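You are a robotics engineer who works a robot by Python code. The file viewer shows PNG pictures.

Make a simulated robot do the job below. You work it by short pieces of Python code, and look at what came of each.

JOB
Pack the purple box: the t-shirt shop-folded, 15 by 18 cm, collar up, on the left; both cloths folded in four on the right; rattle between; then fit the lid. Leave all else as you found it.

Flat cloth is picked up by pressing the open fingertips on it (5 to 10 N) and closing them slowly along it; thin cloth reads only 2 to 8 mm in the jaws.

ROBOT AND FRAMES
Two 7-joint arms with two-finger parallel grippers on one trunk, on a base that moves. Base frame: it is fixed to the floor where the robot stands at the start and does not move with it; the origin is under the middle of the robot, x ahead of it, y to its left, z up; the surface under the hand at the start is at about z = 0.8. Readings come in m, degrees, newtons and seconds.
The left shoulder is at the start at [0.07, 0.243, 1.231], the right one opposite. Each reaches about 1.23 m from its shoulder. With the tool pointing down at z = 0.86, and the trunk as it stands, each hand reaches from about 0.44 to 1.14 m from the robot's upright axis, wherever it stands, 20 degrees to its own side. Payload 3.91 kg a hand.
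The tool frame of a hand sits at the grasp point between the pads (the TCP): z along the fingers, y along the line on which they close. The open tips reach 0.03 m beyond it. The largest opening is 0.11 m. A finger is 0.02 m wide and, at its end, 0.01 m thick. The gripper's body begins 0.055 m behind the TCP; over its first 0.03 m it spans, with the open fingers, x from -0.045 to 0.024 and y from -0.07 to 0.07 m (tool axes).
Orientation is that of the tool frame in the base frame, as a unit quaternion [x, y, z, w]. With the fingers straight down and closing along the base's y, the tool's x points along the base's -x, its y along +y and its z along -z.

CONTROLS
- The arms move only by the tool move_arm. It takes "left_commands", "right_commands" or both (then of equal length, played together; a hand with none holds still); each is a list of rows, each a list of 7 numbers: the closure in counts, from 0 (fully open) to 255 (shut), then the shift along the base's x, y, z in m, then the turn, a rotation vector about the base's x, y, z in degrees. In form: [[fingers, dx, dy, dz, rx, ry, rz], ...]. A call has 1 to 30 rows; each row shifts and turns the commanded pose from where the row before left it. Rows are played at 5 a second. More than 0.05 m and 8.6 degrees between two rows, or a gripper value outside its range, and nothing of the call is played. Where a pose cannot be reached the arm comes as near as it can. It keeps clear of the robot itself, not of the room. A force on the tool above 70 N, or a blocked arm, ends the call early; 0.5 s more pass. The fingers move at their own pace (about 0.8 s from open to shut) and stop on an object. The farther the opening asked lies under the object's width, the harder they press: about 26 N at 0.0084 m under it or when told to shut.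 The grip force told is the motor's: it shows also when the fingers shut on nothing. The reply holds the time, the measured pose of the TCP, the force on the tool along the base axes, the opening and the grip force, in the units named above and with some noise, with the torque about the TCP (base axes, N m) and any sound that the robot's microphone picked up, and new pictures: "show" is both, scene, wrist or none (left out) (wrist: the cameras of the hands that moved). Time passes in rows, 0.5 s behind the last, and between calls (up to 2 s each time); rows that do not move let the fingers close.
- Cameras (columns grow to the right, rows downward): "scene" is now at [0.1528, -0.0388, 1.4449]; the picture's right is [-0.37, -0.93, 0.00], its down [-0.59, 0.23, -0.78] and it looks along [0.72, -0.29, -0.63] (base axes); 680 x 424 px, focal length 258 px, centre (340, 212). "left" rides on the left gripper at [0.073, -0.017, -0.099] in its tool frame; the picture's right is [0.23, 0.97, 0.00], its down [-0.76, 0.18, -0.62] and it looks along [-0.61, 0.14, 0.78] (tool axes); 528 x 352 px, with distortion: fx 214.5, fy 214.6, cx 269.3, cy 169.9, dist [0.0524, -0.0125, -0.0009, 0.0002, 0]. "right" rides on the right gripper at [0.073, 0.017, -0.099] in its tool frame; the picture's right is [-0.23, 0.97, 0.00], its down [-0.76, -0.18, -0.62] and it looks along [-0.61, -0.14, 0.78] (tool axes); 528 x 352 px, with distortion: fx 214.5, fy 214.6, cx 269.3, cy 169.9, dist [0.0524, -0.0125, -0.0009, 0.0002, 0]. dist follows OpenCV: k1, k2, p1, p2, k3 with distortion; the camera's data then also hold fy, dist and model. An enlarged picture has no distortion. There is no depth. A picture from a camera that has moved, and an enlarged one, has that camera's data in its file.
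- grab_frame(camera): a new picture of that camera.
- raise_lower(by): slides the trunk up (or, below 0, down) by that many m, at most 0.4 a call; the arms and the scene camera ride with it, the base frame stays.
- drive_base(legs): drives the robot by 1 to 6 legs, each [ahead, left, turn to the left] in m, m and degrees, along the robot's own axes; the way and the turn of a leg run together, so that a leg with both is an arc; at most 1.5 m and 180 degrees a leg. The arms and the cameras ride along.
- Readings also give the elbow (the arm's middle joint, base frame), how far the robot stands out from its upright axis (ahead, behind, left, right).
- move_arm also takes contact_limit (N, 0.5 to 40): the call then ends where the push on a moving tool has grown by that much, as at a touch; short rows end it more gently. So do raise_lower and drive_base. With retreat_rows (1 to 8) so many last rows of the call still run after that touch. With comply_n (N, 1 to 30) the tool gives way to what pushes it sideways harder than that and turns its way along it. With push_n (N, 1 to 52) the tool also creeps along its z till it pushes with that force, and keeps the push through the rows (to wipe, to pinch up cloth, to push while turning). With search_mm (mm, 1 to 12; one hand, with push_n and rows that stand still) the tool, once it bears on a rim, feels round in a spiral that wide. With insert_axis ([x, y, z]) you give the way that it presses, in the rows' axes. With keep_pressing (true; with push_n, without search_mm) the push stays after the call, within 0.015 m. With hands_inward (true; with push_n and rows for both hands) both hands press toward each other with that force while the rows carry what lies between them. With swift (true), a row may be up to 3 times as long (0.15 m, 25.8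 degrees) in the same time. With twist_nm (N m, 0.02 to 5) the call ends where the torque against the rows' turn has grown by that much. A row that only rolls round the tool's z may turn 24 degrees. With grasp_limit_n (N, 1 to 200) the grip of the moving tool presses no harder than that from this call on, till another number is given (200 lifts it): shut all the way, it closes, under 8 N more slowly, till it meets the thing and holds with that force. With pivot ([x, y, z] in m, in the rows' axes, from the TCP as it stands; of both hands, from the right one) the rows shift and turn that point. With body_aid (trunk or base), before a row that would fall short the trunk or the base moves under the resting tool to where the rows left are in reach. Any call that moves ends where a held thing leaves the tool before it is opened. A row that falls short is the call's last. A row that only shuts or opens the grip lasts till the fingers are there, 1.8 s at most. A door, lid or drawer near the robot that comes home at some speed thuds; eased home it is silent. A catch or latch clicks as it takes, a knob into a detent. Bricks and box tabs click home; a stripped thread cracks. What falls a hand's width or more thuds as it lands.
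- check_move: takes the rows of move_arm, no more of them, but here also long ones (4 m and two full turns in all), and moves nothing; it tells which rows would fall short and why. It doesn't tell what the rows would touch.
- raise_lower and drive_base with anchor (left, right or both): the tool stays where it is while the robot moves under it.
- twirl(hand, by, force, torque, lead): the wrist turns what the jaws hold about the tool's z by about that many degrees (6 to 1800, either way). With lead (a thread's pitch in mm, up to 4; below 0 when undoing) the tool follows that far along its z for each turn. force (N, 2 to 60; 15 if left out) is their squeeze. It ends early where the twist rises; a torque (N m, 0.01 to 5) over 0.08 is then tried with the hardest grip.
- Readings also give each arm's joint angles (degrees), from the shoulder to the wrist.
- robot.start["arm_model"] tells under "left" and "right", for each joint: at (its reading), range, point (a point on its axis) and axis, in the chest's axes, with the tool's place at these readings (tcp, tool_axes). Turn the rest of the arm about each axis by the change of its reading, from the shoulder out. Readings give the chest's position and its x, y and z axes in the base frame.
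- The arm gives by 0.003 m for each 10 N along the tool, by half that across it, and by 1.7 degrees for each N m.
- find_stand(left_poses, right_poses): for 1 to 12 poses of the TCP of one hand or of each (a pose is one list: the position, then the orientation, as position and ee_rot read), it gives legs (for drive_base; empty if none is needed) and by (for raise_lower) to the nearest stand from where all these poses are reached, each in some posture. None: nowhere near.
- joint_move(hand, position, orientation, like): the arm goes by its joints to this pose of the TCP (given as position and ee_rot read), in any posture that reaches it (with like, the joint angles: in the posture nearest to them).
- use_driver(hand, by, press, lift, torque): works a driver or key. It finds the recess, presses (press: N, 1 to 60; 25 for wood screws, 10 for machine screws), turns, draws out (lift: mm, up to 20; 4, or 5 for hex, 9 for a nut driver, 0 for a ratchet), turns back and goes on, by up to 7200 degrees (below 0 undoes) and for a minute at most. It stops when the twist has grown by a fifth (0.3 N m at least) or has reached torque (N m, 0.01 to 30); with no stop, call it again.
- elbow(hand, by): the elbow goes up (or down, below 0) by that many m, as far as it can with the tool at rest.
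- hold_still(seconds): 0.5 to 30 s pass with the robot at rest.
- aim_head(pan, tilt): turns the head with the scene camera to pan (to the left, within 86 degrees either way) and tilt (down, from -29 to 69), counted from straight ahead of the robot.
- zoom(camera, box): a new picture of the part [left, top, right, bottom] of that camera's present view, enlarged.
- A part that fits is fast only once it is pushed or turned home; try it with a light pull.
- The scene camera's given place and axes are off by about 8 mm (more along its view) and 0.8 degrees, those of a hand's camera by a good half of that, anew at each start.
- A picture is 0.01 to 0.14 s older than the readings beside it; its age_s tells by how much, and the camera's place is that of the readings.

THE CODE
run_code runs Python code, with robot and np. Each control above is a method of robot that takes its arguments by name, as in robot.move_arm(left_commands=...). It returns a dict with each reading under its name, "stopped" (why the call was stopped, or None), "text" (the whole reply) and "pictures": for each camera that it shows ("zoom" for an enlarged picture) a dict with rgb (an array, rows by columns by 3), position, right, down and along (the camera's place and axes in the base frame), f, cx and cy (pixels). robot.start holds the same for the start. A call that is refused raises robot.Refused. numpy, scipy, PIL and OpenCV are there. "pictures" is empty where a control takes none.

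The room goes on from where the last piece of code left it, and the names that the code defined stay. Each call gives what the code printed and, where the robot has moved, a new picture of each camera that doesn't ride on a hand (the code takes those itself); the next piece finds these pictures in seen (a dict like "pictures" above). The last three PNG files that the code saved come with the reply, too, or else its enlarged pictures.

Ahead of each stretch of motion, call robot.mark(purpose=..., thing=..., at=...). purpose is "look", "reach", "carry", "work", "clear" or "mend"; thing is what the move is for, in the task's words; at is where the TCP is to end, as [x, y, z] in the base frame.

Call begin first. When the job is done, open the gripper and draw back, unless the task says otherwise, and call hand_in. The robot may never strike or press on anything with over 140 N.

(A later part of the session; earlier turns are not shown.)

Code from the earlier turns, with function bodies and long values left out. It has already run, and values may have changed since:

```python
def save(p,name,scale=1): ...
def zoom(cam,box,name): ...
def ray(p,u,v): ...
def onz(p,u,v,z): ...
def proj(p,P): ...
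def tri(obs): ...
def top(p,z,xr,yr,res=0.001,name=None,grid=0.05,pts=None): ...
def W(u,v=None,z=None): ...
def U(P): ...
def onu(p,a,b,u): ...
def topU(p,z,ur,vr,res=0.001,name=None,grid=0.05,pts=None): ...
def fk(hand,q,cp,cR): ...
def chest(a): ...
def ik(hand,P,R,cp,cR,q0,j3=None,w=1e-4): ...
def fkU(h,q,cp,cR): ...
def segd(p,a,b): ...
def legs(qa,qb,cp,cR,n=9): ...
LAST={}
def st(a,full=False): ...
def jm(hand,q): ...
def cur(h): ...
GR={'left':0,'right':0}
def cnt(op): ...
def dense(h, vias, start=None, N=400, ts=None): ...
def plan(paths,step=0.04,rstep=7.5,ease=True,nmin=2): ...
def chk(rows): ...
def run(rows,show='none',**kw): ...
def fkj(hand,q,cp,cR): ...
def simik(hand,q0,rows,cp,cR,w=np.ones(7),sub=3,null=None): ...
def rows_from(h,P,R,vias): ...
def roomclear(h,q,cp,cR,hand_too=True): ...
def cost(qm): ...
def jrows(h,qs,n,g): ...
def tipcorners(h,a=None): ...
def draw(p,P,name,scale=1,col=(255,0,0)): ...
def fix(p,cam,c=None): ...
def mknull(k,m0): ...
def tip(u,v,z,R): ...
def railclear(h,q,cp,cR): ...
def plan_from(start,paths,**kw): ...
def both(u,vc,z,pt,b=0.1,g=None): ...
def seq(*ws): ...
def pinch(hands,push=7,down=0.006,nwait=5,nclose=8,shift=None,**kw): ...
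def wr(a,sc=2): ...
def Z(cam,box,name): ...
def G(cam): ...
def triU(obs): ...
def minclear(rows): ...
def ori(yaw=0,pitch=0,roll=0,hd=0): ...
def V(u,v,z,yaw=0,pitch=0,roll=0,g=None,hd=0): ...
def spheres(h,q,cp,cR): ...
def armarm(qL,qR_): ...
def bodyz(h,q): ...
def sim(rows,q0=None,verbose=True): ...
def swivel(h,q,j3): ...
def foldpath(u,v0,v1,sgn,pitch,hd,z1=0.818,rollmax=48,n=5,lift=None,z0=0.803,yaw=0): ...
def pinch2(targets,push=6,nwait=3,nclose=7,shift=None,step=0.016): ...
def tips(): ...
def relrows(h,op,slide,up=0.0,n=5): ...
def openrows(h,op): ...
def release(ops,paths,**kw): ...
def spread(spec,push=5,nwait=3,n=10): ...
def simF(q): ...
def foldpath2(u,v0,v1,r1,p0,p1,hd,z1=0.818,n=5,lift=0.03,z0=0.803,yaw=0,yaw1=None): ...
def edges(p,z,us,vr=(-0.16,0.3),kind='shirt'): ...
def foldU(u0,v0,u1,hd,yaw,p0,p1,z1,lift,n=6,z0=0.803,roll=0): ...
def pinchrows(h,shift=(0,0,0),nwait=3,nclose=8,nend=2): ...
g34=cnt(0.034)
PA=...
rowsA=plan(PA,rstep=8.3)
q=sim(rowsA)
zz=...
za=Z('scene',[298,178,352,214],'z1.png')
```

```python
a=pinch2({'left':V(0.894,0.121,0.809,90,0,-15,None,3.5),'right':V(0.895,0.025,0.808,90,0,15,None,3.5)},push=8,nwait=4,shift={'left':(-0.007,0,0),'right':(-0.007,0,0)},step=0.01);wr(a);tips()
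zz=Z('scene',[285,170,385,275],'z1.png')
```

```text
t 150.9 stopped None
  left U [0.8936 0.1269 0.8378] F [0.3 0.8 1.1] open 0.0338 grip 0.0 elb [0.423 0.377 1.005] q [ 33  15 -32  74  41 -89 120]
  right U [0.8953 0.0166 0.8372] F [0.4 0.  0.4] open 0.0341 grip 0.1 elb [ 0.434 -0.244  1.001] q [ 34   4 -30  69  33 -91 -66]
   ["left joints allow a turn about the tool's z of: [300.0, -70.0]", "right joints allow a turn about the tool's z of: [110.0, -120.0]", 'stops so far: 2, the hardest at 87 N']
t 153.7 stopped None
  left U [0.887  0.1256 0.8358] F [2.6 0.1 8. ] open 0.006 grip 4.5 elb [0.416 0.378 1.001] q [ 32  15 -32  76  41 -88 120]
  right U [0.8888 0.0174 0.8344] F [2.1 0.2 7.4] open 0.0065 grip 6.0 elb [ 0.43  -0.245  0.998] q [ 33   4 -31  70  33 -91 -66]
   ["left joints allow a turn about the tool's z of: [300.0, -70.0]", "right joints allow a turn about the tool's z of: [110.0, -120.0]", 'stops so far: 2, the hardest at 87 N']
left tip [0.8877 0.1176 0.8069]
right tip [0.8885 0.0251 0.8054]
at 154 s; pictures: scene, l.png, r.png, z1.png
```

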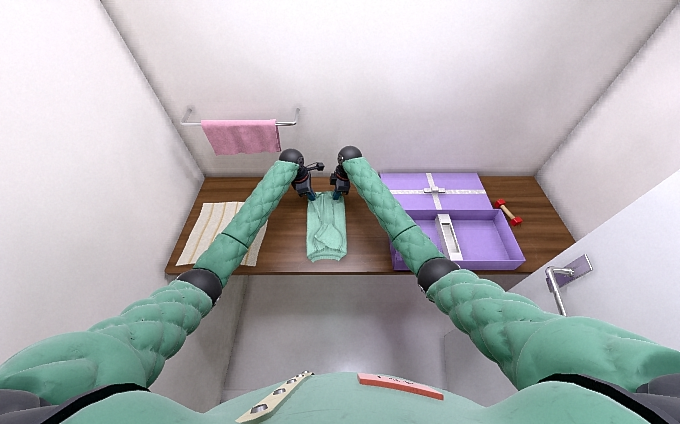

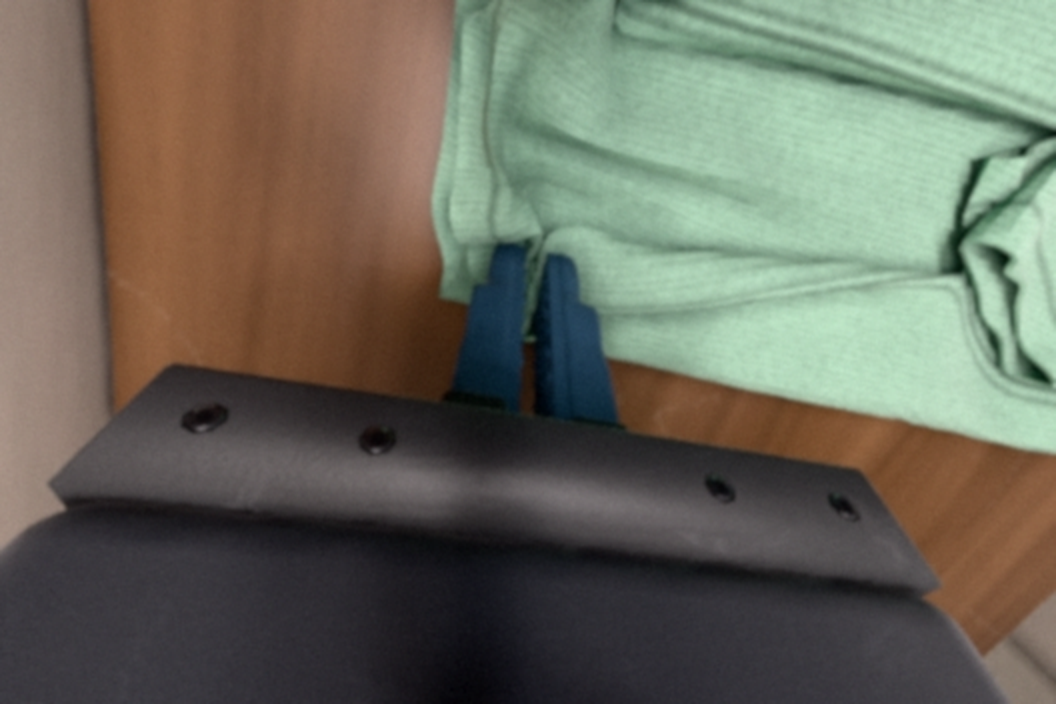

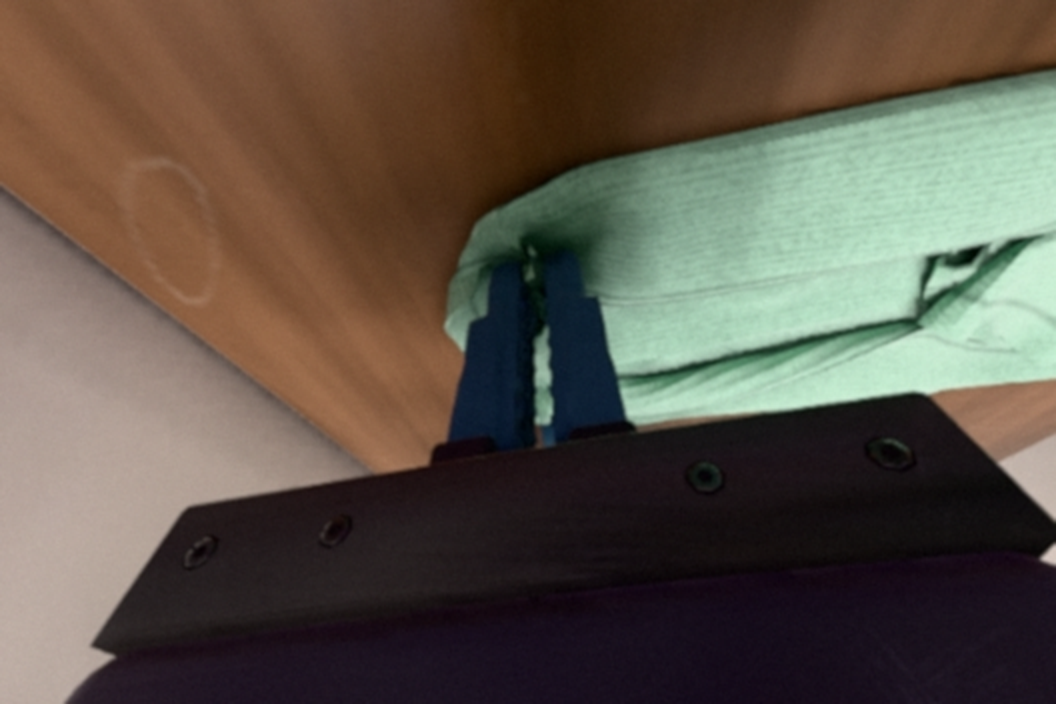

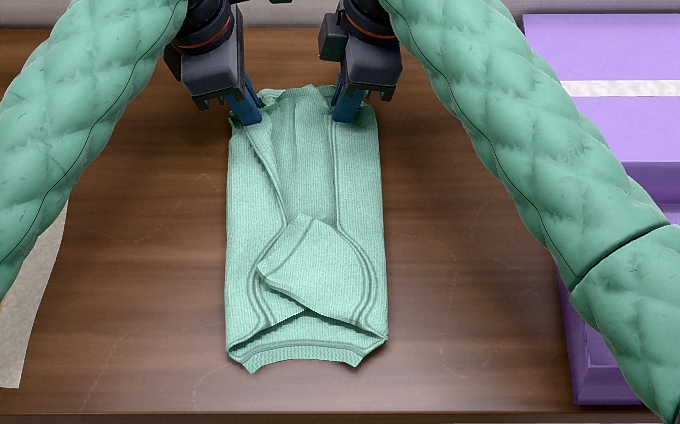

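```python
arcs={'left':foldU(0.8877,0.1176,0.673,2.5,90,0,45,0.832,0.088,roll=-15,z0=0.807,n=8),'right':foldU(0.8885,0.0251,0.675,2.5,90,0,45,0.832,0.088,roll=15,z0=0.806,n=8)}
rows=plan({h:v[:4] for h,v in arcs.items()},step=0.02);q=sim(rows)
robot.mark(purpose='work',thing='t-shirt hem',at=arcs['right'][-1][0].tolist())
if q['clear']>0.03 and chk(rows):
    a=run(rows,show='wrist');wr(a);zz=Z('scene',[285,170,385,275],'z1.png')
```

```text
left arm 0.101 @10 [0.28 0.45 0.95] rail 0.049 body over table/box 0.089 umax 0.949 vmax 0.193 end q [ 16  23 -32 111  20 -79 135] j2min 15 j6min -87
right arm 0.080 @3 [ 0.39 -0.27  0.98] rail 0.155 body over table/box 0.088 umax 0.953 vmax 0.045 end q [ 16  11 -33 107  14 -81 -52] j2min 4 j6min -90
  arm-arm 0.018 @10 of 11
11 rows: every row is in reach
t 156.4 stopped None
  left U [0.7645 0.1191 0.9296] F [ 0.5  0.  -0.1] open 0.0052 grip 4.0 elb [0.281 0.446 0.952] q [ 16  22 -32 110  20 -79 135]
  right U [0.7671 0.0128 0.9288] F [0.1 0.  0. ] open 0.0062 grip 6.1 elb [ 0.286 -0.312  0.928] q [ 16  11 -32 106  15 -81 -52]
   ["left joints allow a turn about the tool's z of: [360.0, -70.0]", "right joints allow a turn about the tool's z of: [60.0, -220.0]", 'stops so far: 2, the hardest at 87 N']
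at 157 s; pictures: scene, l.png, r.png, z1.png
```

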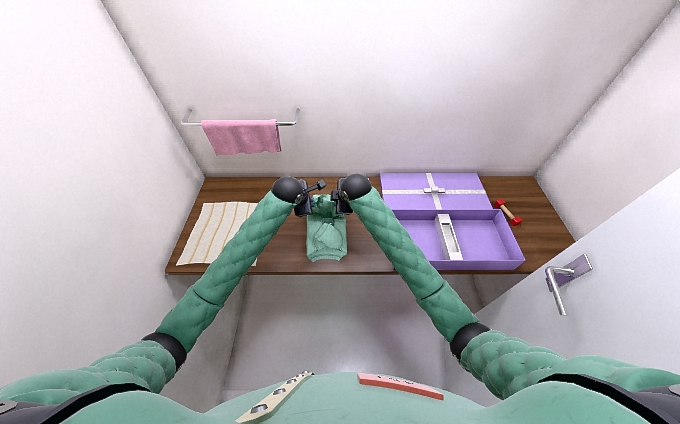

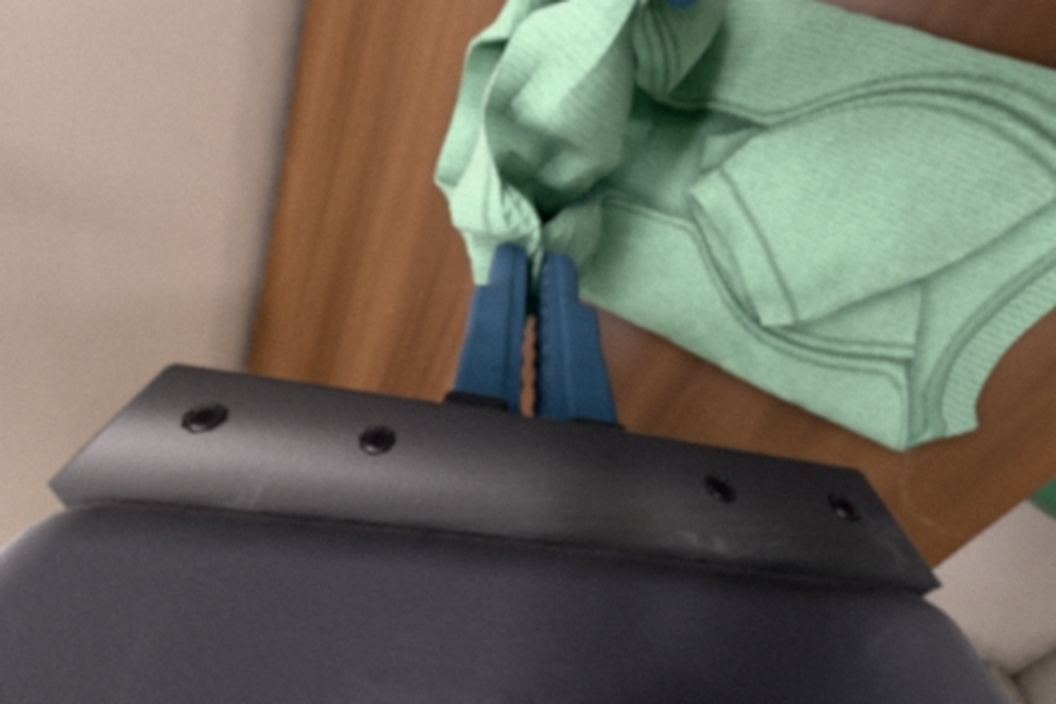

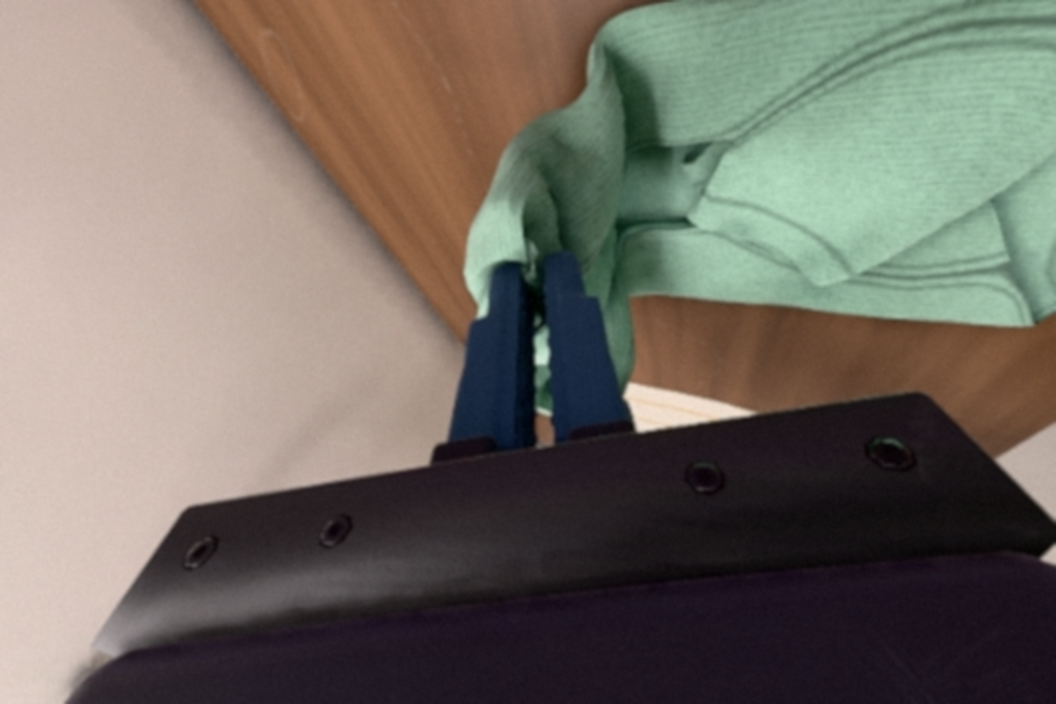

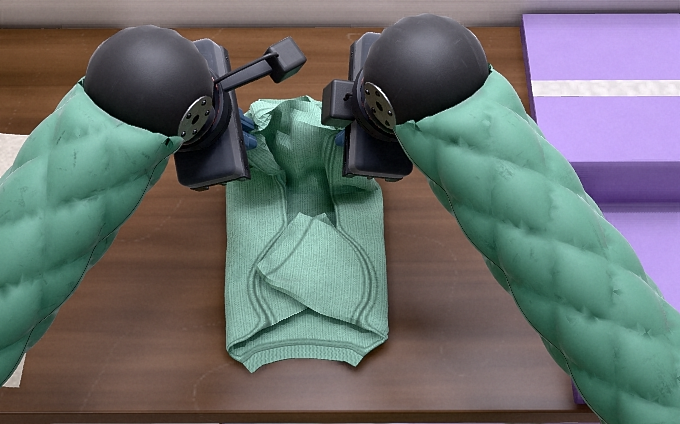

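```python
P={'left':[V(0.74,0.121,0.902,90,36,-15,None,2.5),V(0.70,0.117,0.872,90,43,-15,None,2.5),V(0.670,0.115,0.834,90,45,-15,None,2.5)],
   'right':[V(0.744,0.008,0.902,90,36,15,None,2.5),V(0.704,0.003,0.872,90,43,15,None,2.5),V(0.674,0.001,0.834,90,45,15,None,2.5)]}
rows=plan(P,step=0.018);q=sim(rows)
if q['clear']>0.03 and chk(rows):
    a=run(rows,show='wrist');wr(a);zz=Z('scene',[285,190,375,275],'z1.png')
```

```text
left arm 0.084 @4 [0.2  0.47 0.94] rail 0.177 body over table/box 0.043 umax 0.784 vmax 0.191 end q [ -2  24 -34 118  -5 -60 144] j2min 22 j6min -78
right arm 0.097 @10 [ 0.12 -0.35  0.91] rail 0.231 body over table/box 0.044 umax 0.789 vmax 0.039 end q [ -1  16 -35 114  -6 -60 -45] j2min 11 j6min -79
  arm-arm 0.023 @0 of 11
11 rows: every row is in reach
t 159.1 stopped None
  left U [0.6483 0.1192 0.8545] F [ 0.4  0.  -0.3] open 0.0052 grip 3.5 elb [0.127 0.464 0.93 ] q [ -2  24 -34 117  -5 -60 144]
  right U [ 0.6522 -0.0052  0.8548] F [0.2 0.1 0.2] open 0.0062 grip 5.8 elb [ 0.127 -0.351  0.905] q [ -1  16 -35 114  -6 -60 -44]
   ["left joints allow a turn about the tool's z of: [360.0, -60.0]", "right joints allow a turn about the tool's z of: [50.0, -230.0]", 'stops so far: 2, the hardest at 87 N']
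at 160 s; pictures: scene, l.png, r.png, z1.png
```

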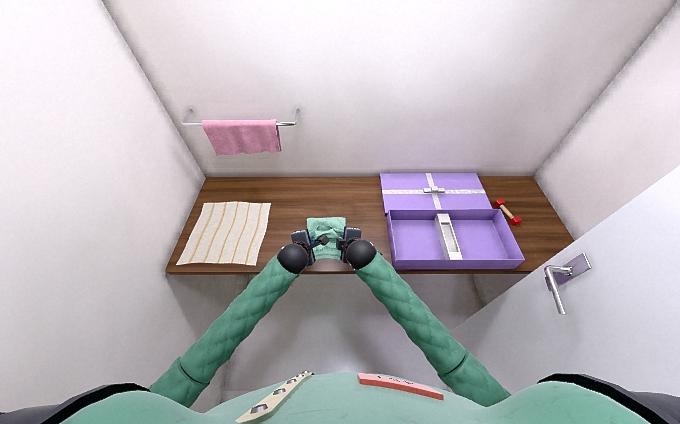

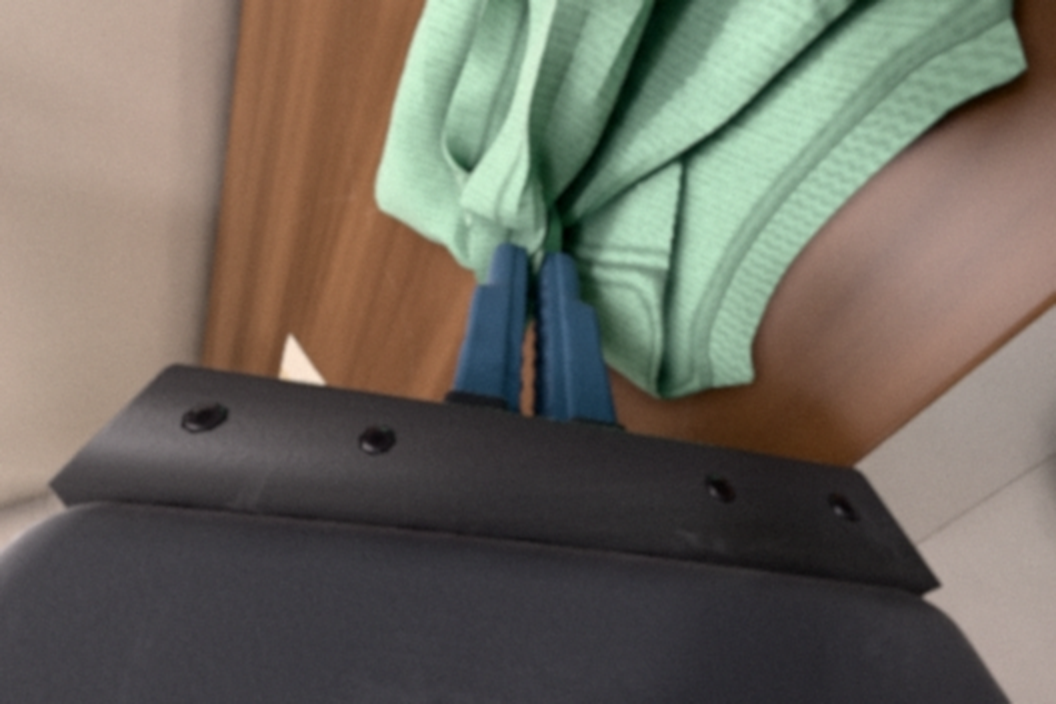

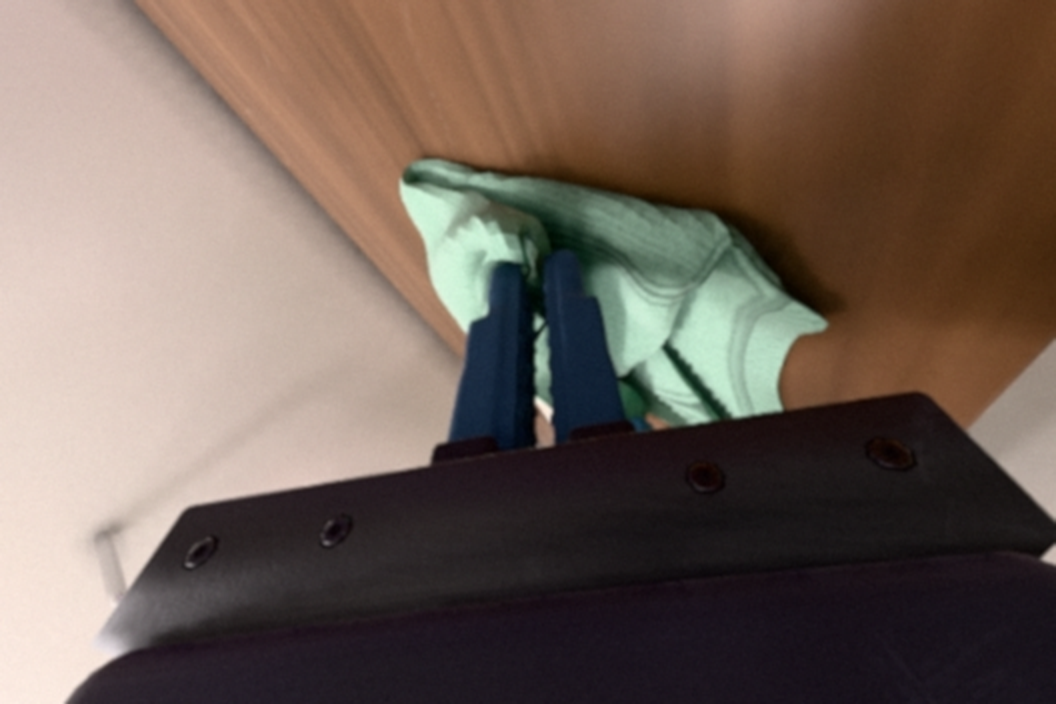

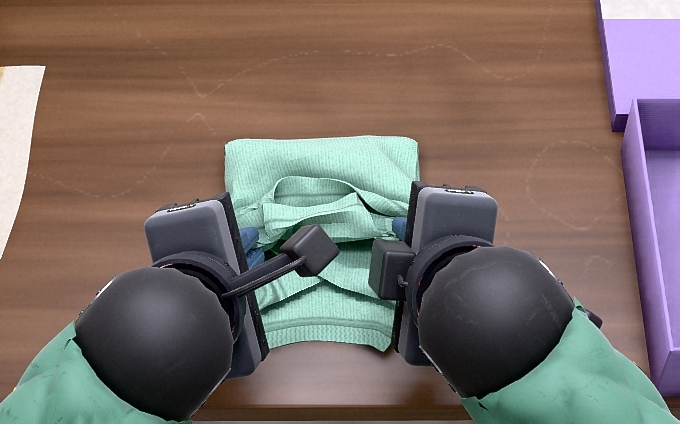

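```python
topU(zz,0.81,(0.54,0.84),(-0.1,0.22),0.0004,'t1.png',0.02);l12=fix(a['pictures']['left'],'left');r12=fix(a['pictures']['right'],'right')
print('collar tips',triU([(zz,385,351),(r12,828/2,323/2),(l12,1027/2,69/2)]),U(onz(l12,753/2,381/2,0.805)))
print('fold corner R',triU([(zz,417,141),(r12,405/2,175/2)]),'L',triU([(zz,227,144),(l12,377/2,203/2)]))
```

```text
collar tips (array([0.5966, 0.0155, 0.8069]), [0.0035, 0.0011, 0.003]) [0.5964 0.1063 0.805 ]
fold corner R (array([ 0.7757, -0.0145,  0.8135]), [0.0006, 0.0006]) L (array([0.7574, 0.1311, 0.8364]), [0.0006, 0.0006])
at 160 s; pictures: t1.png
```

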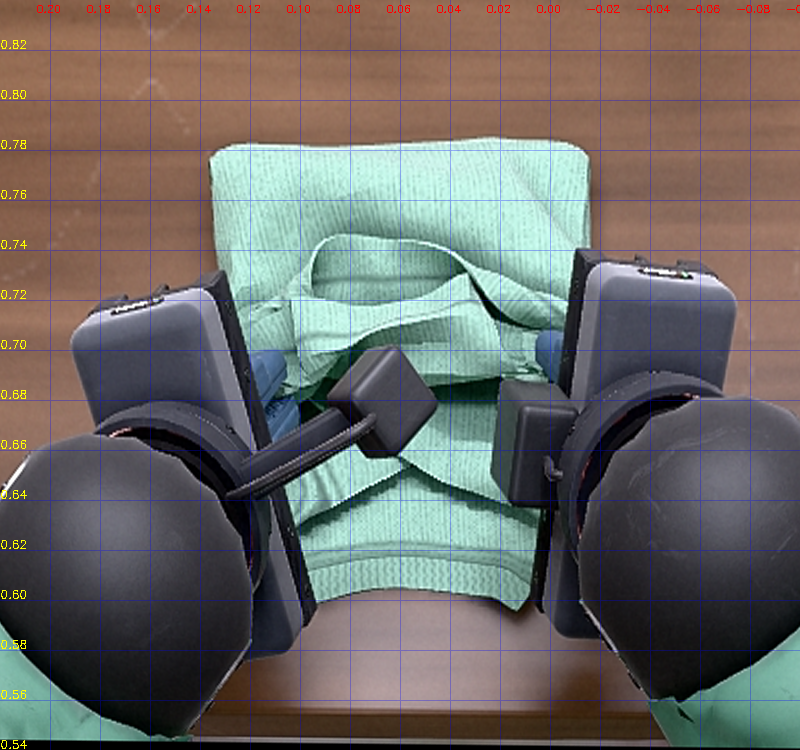

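```python
rows=release({'left':0.03,'right':0.03},{'left':[V(0.64,0.116,0.858,90,42,-15,None,2.5),V(0.66,0.14,0.895,90,25,-16,None,2.5)],'right':[V(0.644,0.0,0.858,90,42,15,None,2.5),V(0.66,-0.03,0.895,90,25,16,None,2.5)]},step=0.02)
q=sim(rows)
robot.mark(purpose='clear',thing='t-shirt hem',at=V(0.66,-0.03,0.895,90,25,16)[0].tolist())
if q['clear']>0.025 and chk(rows):
    a=run(rows,show='wrist');wr(a);zz=Z('scene',[292,200,362,270],'z1.png')
```

```text
left arm 0.049 @10 [0.19 0.5  0.95] rail 0.270 body over table/box 0.046 umax 0.684 vmax 0.214 end q [  6  28 -30 122  22 -81 138] j2min 24 j6min -80
right arm 0.084 @8 [ 0.17 -0.37  0.92] rail 0.336 body over table/box 0.047 umax 0.686 vmax 0.028 end q [  6  18 -31 120  18 -84 -50] j2min 15 j6min -84
  arm-arm 0.029 @0 of 11
11 rows: every row is in reach
t 163.6 stopped None
  left U [0.6479 0.1469 0.9208] F [ 0.5  0.  -0.4] open 0.0302 grip 0.0 elb [0.193 0.502 0.953] q [  6  29 -30 122  22 -81 138]
  right U [ 0.6481 -0.0382  0.9199] F [0.  0.2 0.1] open 0.0302 grip 0.0 elb [ 0.191 -0.379  0.919] q [  6  19 -32 120  17 -84 -50]
   ["left joints allow a turn about the tool's z of: [360.0, -70.0]", "right joints allow a turn about the tool's z of: [70.0, -220.0]", 'stops so far: 2, the hardest at 87 N']
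at 164 s; pictures: scene, l.png, r.png, z1.png
```

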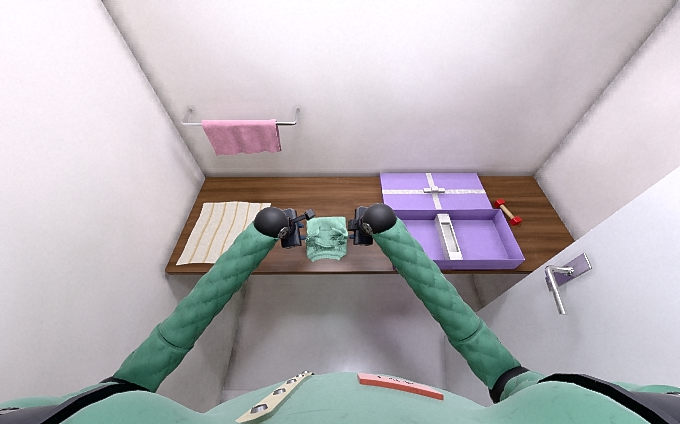

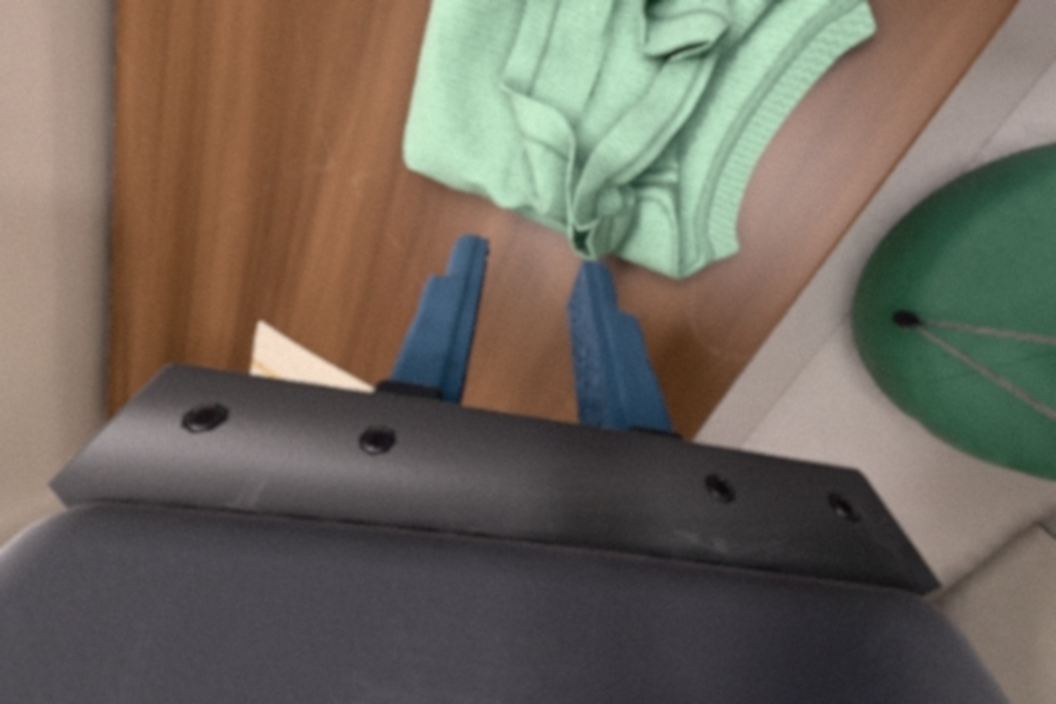

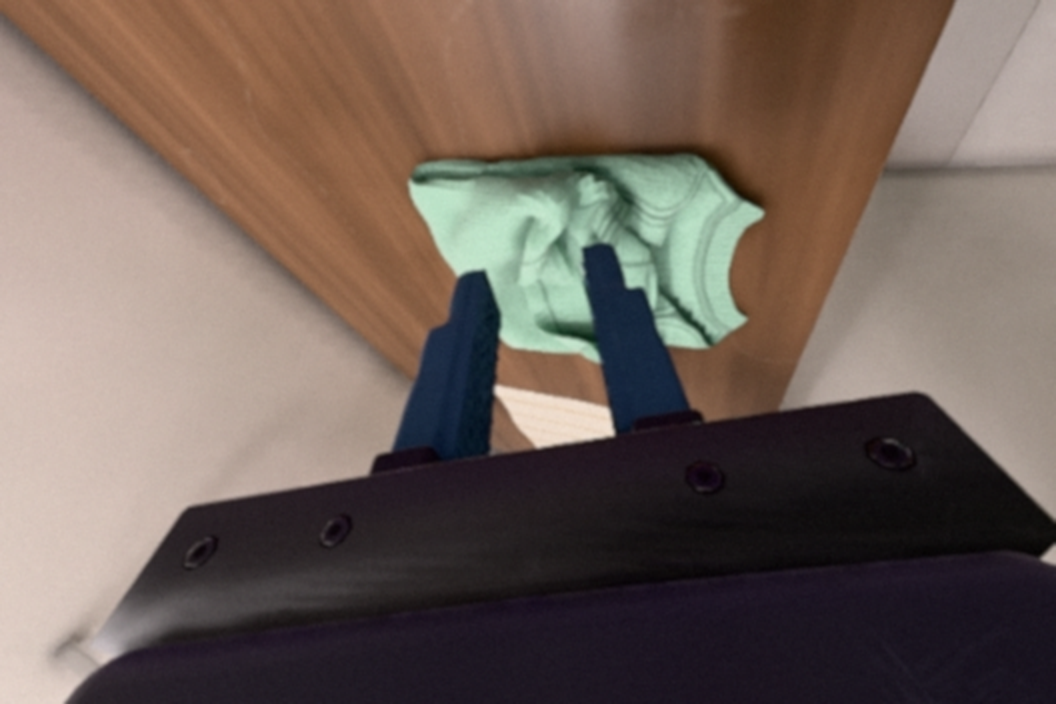

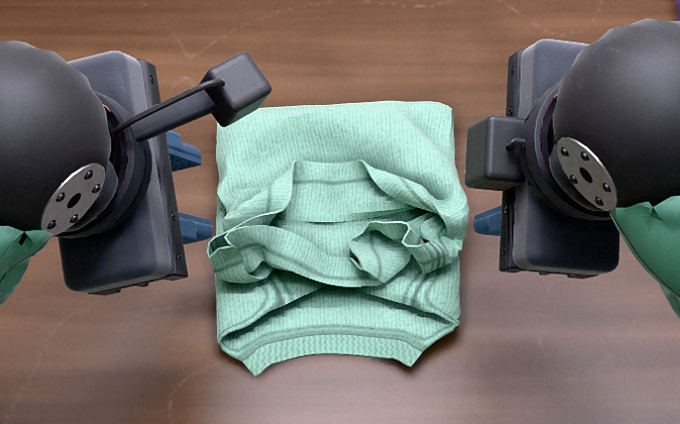

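```python
l13=fix(a['pictures']['left'],'left');r13=fix(a['pictures']['right'],'right')
print('hem pts',triU([(zz,295,161),(l13,502/2,84/2)]),triU([(zz,363,161),(r13,520/2,255/2)]))
topU(zz,0.815,(0.54,0.84),(-0.1,0.22),0.0004,'t1.png',0.02)
g4=cnt(0.004)
P={'left':[V(0.745,0.112,0.865,90,3,-16,g4,2),V(0.757,0.104,0.816,90,-5,-16,None,2)],'right':[V(0.748,0.004,0.865,90,3,16,g4,2),V(0.76,0.012,0.816,90,-5,16,None,2)]}
rows=plan(P,step=0.025);q=sim(rows)
robot.mark(purpose='mend',thing='t-shirt hem',at=P['right'][-1][0].tolist())
if q['clear']>0.025 and chk(rows):
    a=run(rows,show='wrist');wr(a)
```

```text
hem pts (array([0.7259, 0.0838, 0.83  ]), [0.0008, 0.0008]) (array([0.7315, 0.042 , 0.8172]), [0.0028, 0.0028])
left arm 0.055 @0 [0.21 0.5  0.95] rail 0.130 body over table/box 0.085 umax 0.831 vmax 0.211 end q [ 23  19 -33  92  44 -95 126] j2min 19 j6min -95
right arm 0.074 @7 [ 0.34 -0.29  0.95] rail 0.213 body over table/box 0.086 umax 0.836 vmax 0.031 end q [ 23   9 -31  88  36 -99 -58] j2min 9 j6min -98
  arm-arm 0.025 @7 of 8
8 rows: every row is in reach
t 166.3 stopped None
  left U [0.7592 0.1129 0.8439] F [0.2 0.1 0.6] open 0.0039 grip 0.1 elb [0.339 0.419 0.966] q [ 23  19 -33  92  44 -96 126]
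  right U [0.763  0.0042 0.845 ] F [ 0.1 -0.2  0.7] open 0.0039 grip 0.0 elb [ 0.344 -0.292  0.949] q [ 23   9 -31  89  36 -99 -59]
   ["left joints allow a turn about the tool's z of: [310.0, -70.0]", "right joints allow a turn about the tool's z of: [90.0, -130.0]", 'stops so far: 2, the hardest at 87 N']
at 166 s; pictures: scene, t1.png, l.png, r.png
```

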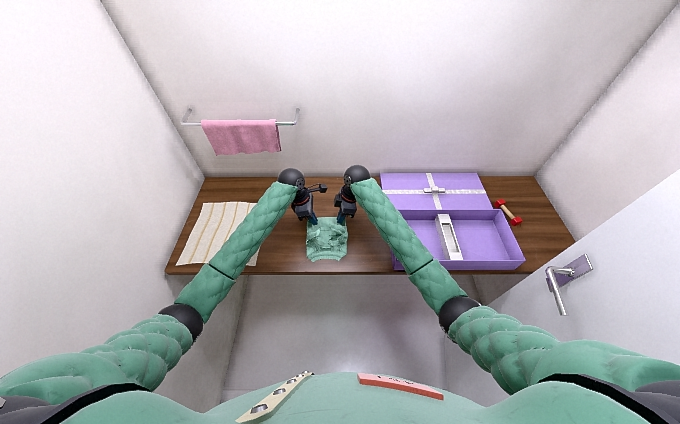

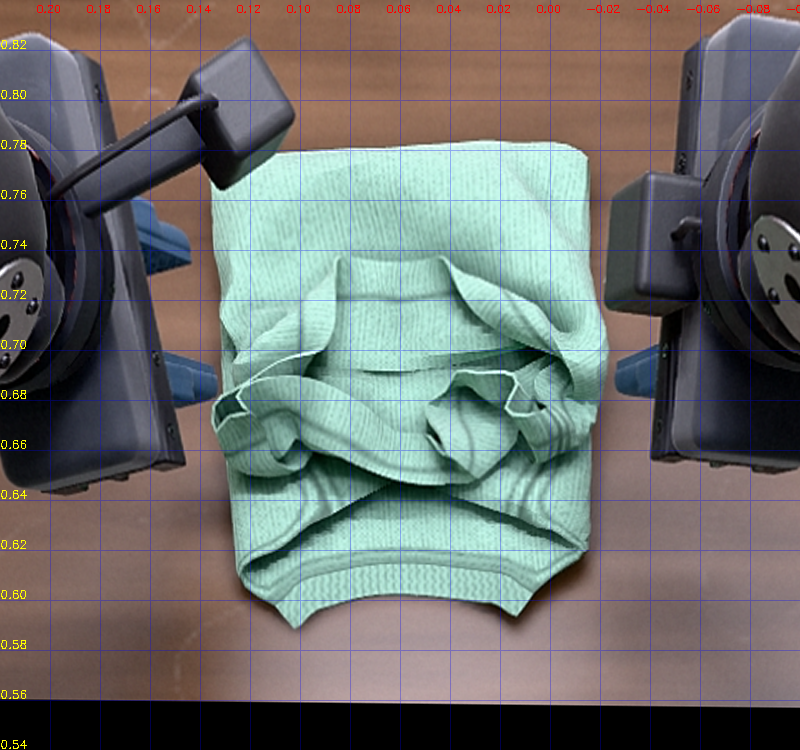

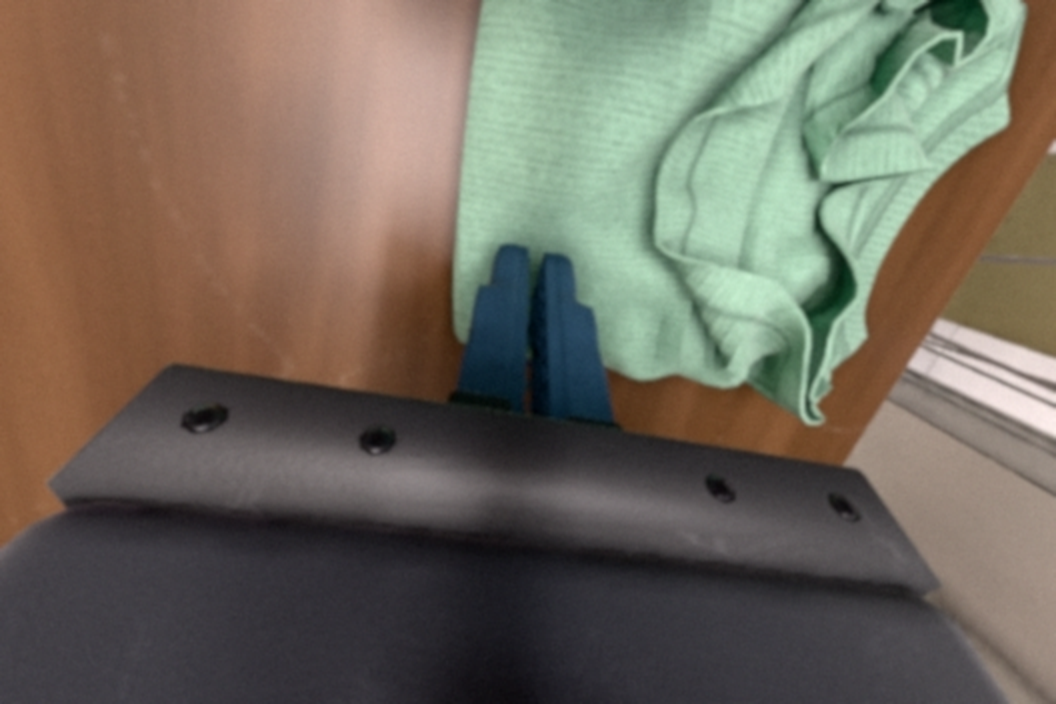

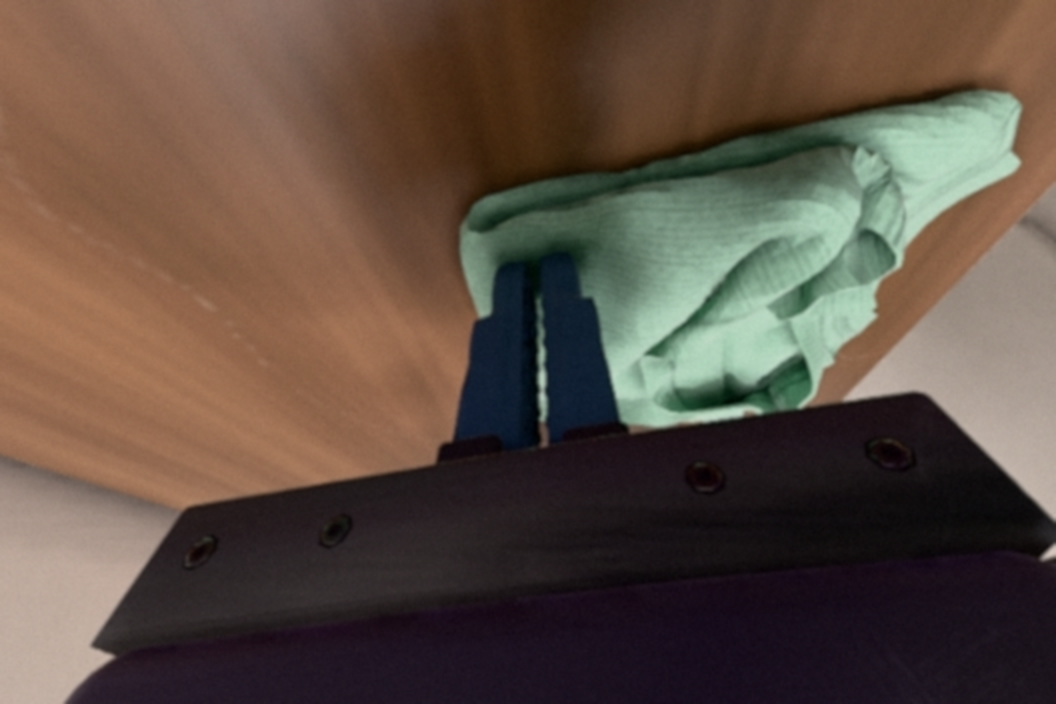

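```python
rows=spread({'left':(0.11,1),'right':(0.11,1)},n=13);q=sim(rows)
if q['clear']>0.025 and chk(rows):
    a=run(rows,show='wrist',push_n=5);wr(a);zz=Z('scene',[292,200,362,270],'z1.png');tips()
```

```text
left arm 0.114 @15 [0.3  0.44 0.95] rail 0.128 body over table/box 0.084 umax 0.832 vmax 0.180 end q [ 18  21 -33 100  44 -97 129] j2min 19 j6min -96
right arm 0.067 @15 [ 0.3  -0.31  0.94] rail 0.212 body over table/box 0.087 umax 0.837 vmax 0.031 end q [  18   11  -32   96   36 -101  -56] j2min 9 j6min -101
  arm-arm 0.026 @1 of 17
17 rows: every row is in reach
t 170.1 stopped None
  left U [0.7053 0.109  0.8376] F [0.6 0.2 0.6] open 0.11 grip 0.1 elb [0.297 0.431 0.952] q [ 18  21 -33  99  43 -96 129]
  right U [0.7098 0.0008 0.8482] F [ 0.1  0.  -0.1] open 0.11 grip 0.0 elb [ 0.305 -0.31   0.935] q [  18   11  -32   96   36 -101  -56]
   ["left joints allow a turn about the tool's z of: [320.0, -70.0]", "right joints allow a turn about the tool's z of: [90.0, -130.0]", 'stops so far: 2, the hardest at 87 N']
left tip [0.7029 0.1006 0.8089]
right tip [0.707  0.0088 0.8194]
at 171 s; pictures: scene, l.png, r.png, z1.png
```

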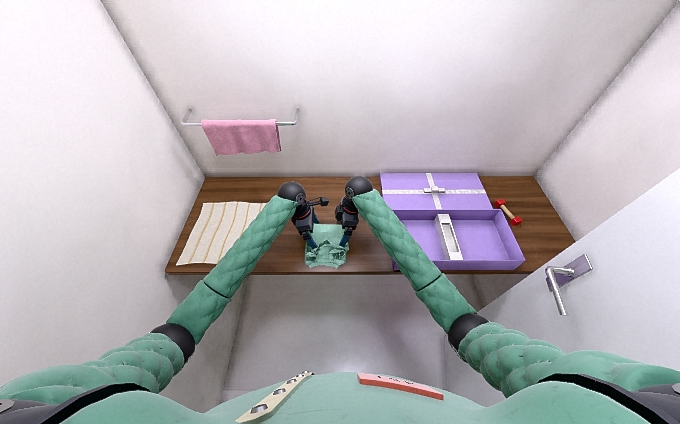

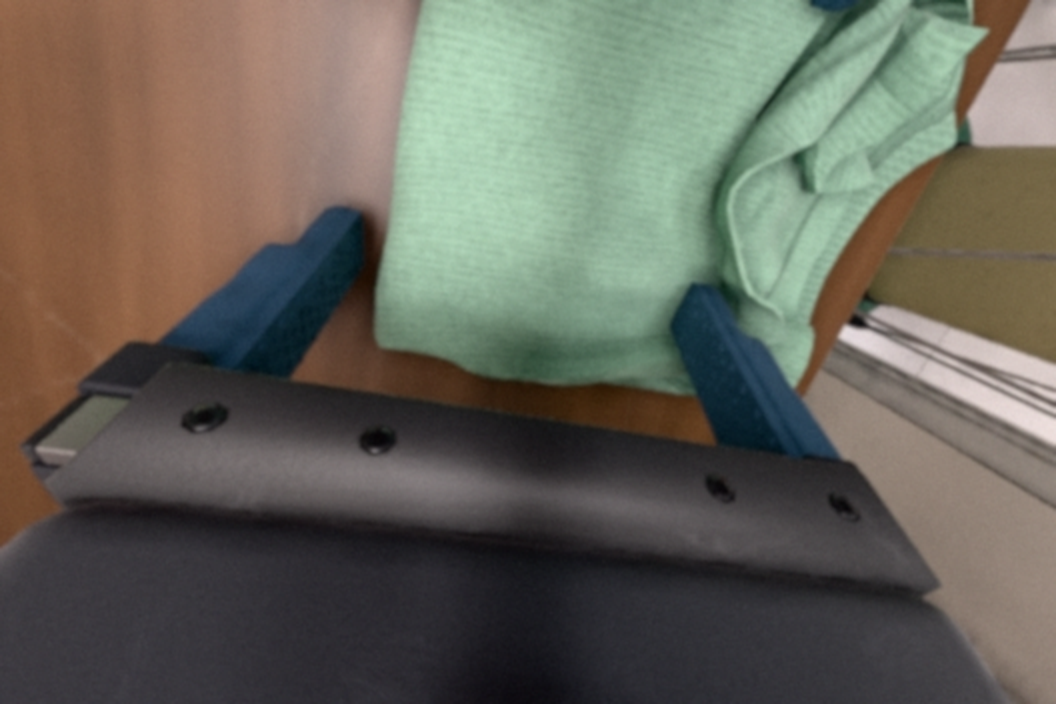

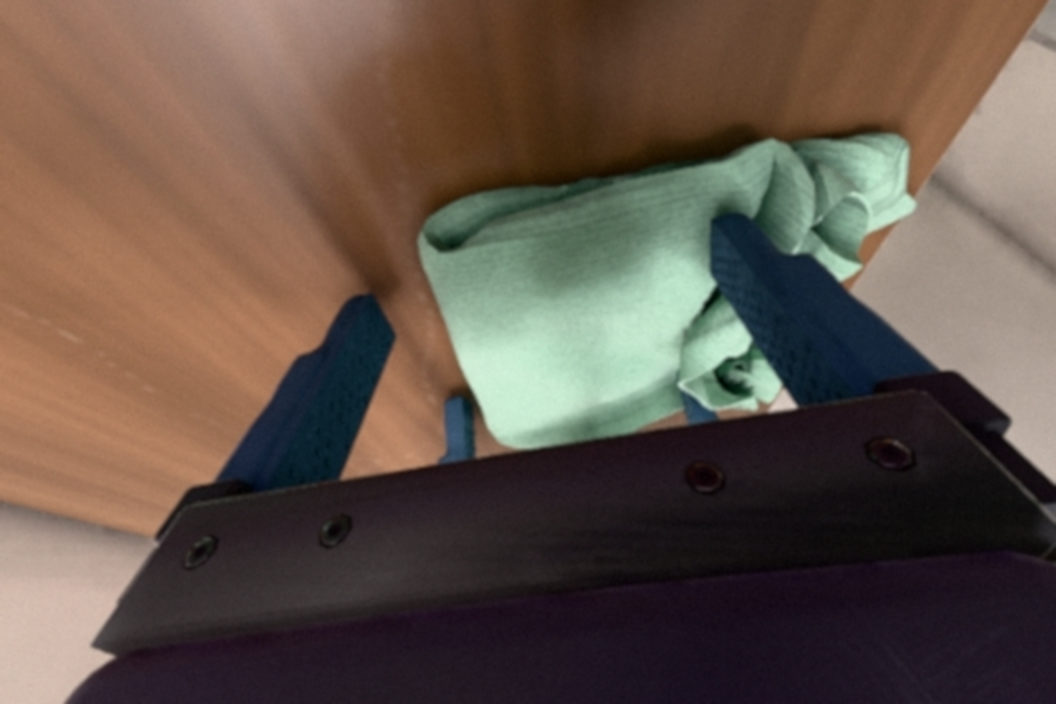

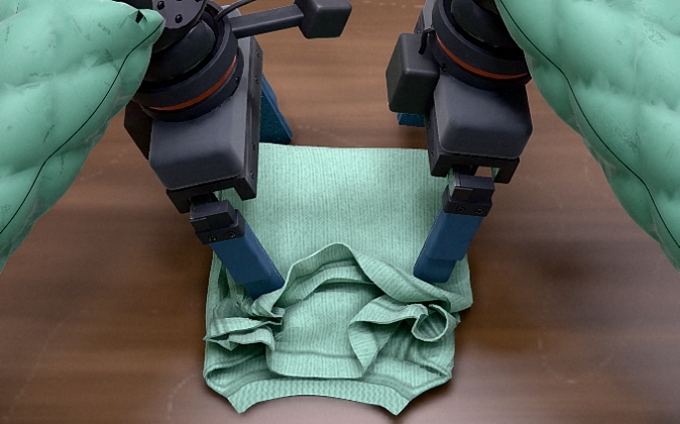

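```python
topU(zz,0.815,(0.54,0.84),(-0.1,0.22),0.0004,'t1.png',0.02)
g38=cnt(0.038)
P={'left':[V(0.702,0.101,0.829,90,-5,-16,cnt(0.10),2),V(0.676,0.098,0.831,90,-5,-16,g38,2),V(0.674,0.098,0.818,90,-5,-16,None,2)],'right':[V(0.706,0.009,0.831,90,-5,16,cnt(0.10),2),V(0.677,0.012,0.831,90,-5,16,g38,2),V(0.675,0.012,0.818,90,-5,16,None,2)]}
rows=plan(P,step=0.008);q=sim(rows)
if q['clear']>0.025 and chk(rows):
    a=run(rows)
    a=run({h:[[GR[h],0,0,0,0,0,0]]*7 for h in('left','right')},push_n=7,show='wrist');wr(a);tips()
```

```text
left arm 0.110 @10 [0.28 0.44 0.95] rail 0.173 body over table/box 0.083 umax 0.778 vmax 0.176 end q [ 16  22 -33 103  42 -97 131] j2min 20 j6min -98
right arm 0.069 @0 [ 0.3  -0.31  0.94] rail 0.244 body over table/box 0.088 umax 0.784 vmax 0.030 end q [  16   12  -33  100   36 -101  -54] j2min 11 j6min -102
  arm-arm 0.020 @12 of 13
13 rows: every row is in reach
t 174.0 stopped None
  left U [0.6765 0.1063 0.8469] F [ 0.1 -0.2  0.1] open 0.038 grip 0.1 elb [0.278 0.437 0.947] q [ 15  21 -32 103  42 -97 130]
  right U [0.6779 0.0036 0.8462] F [0.2 0.1 0.5] open 0.038 grip 0.0 elb [ 0.281 -0.318  0.927] q [  16   12  -33  100   36 -101  -54]
   ["left joints allow a turn about the tool's z of: [320.0, -70.0]", "right joints allow a turn about the tool's z of: [90.0, -140.0]", 'stops so far: 2, the hardest at 87 N']
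t 175.7 stopped None
  left U [0.6763 0.1041 0.8405] F [0.7 2.4 8.2] open 0.038 grip 0.0 elb [0.277 0.435 0.946] q [ 15  21 -33 102  42 -97 130]
  right U [0.6775 0.0056 0.8398] F [-0.2 -1.7  5.9] open 0.0377 grip 0.1 elb [ 0.28  -0.318  0.927] q [  16   12  -33   99   35 -100  -54]
   ["left joints allow a turn about the tool's z of: [320.0, -70.0]", "right joints allow a turn about the tool's z of: [90.0, -140.0]", 'stops so far: 2, the hardest at 87 N']
left tip [0.674  0.0958 0.8118]
right tip [0.6746 0.0139 0.8111]
at 176 s; pictures: scene, t1.png, l.png, r.png
```

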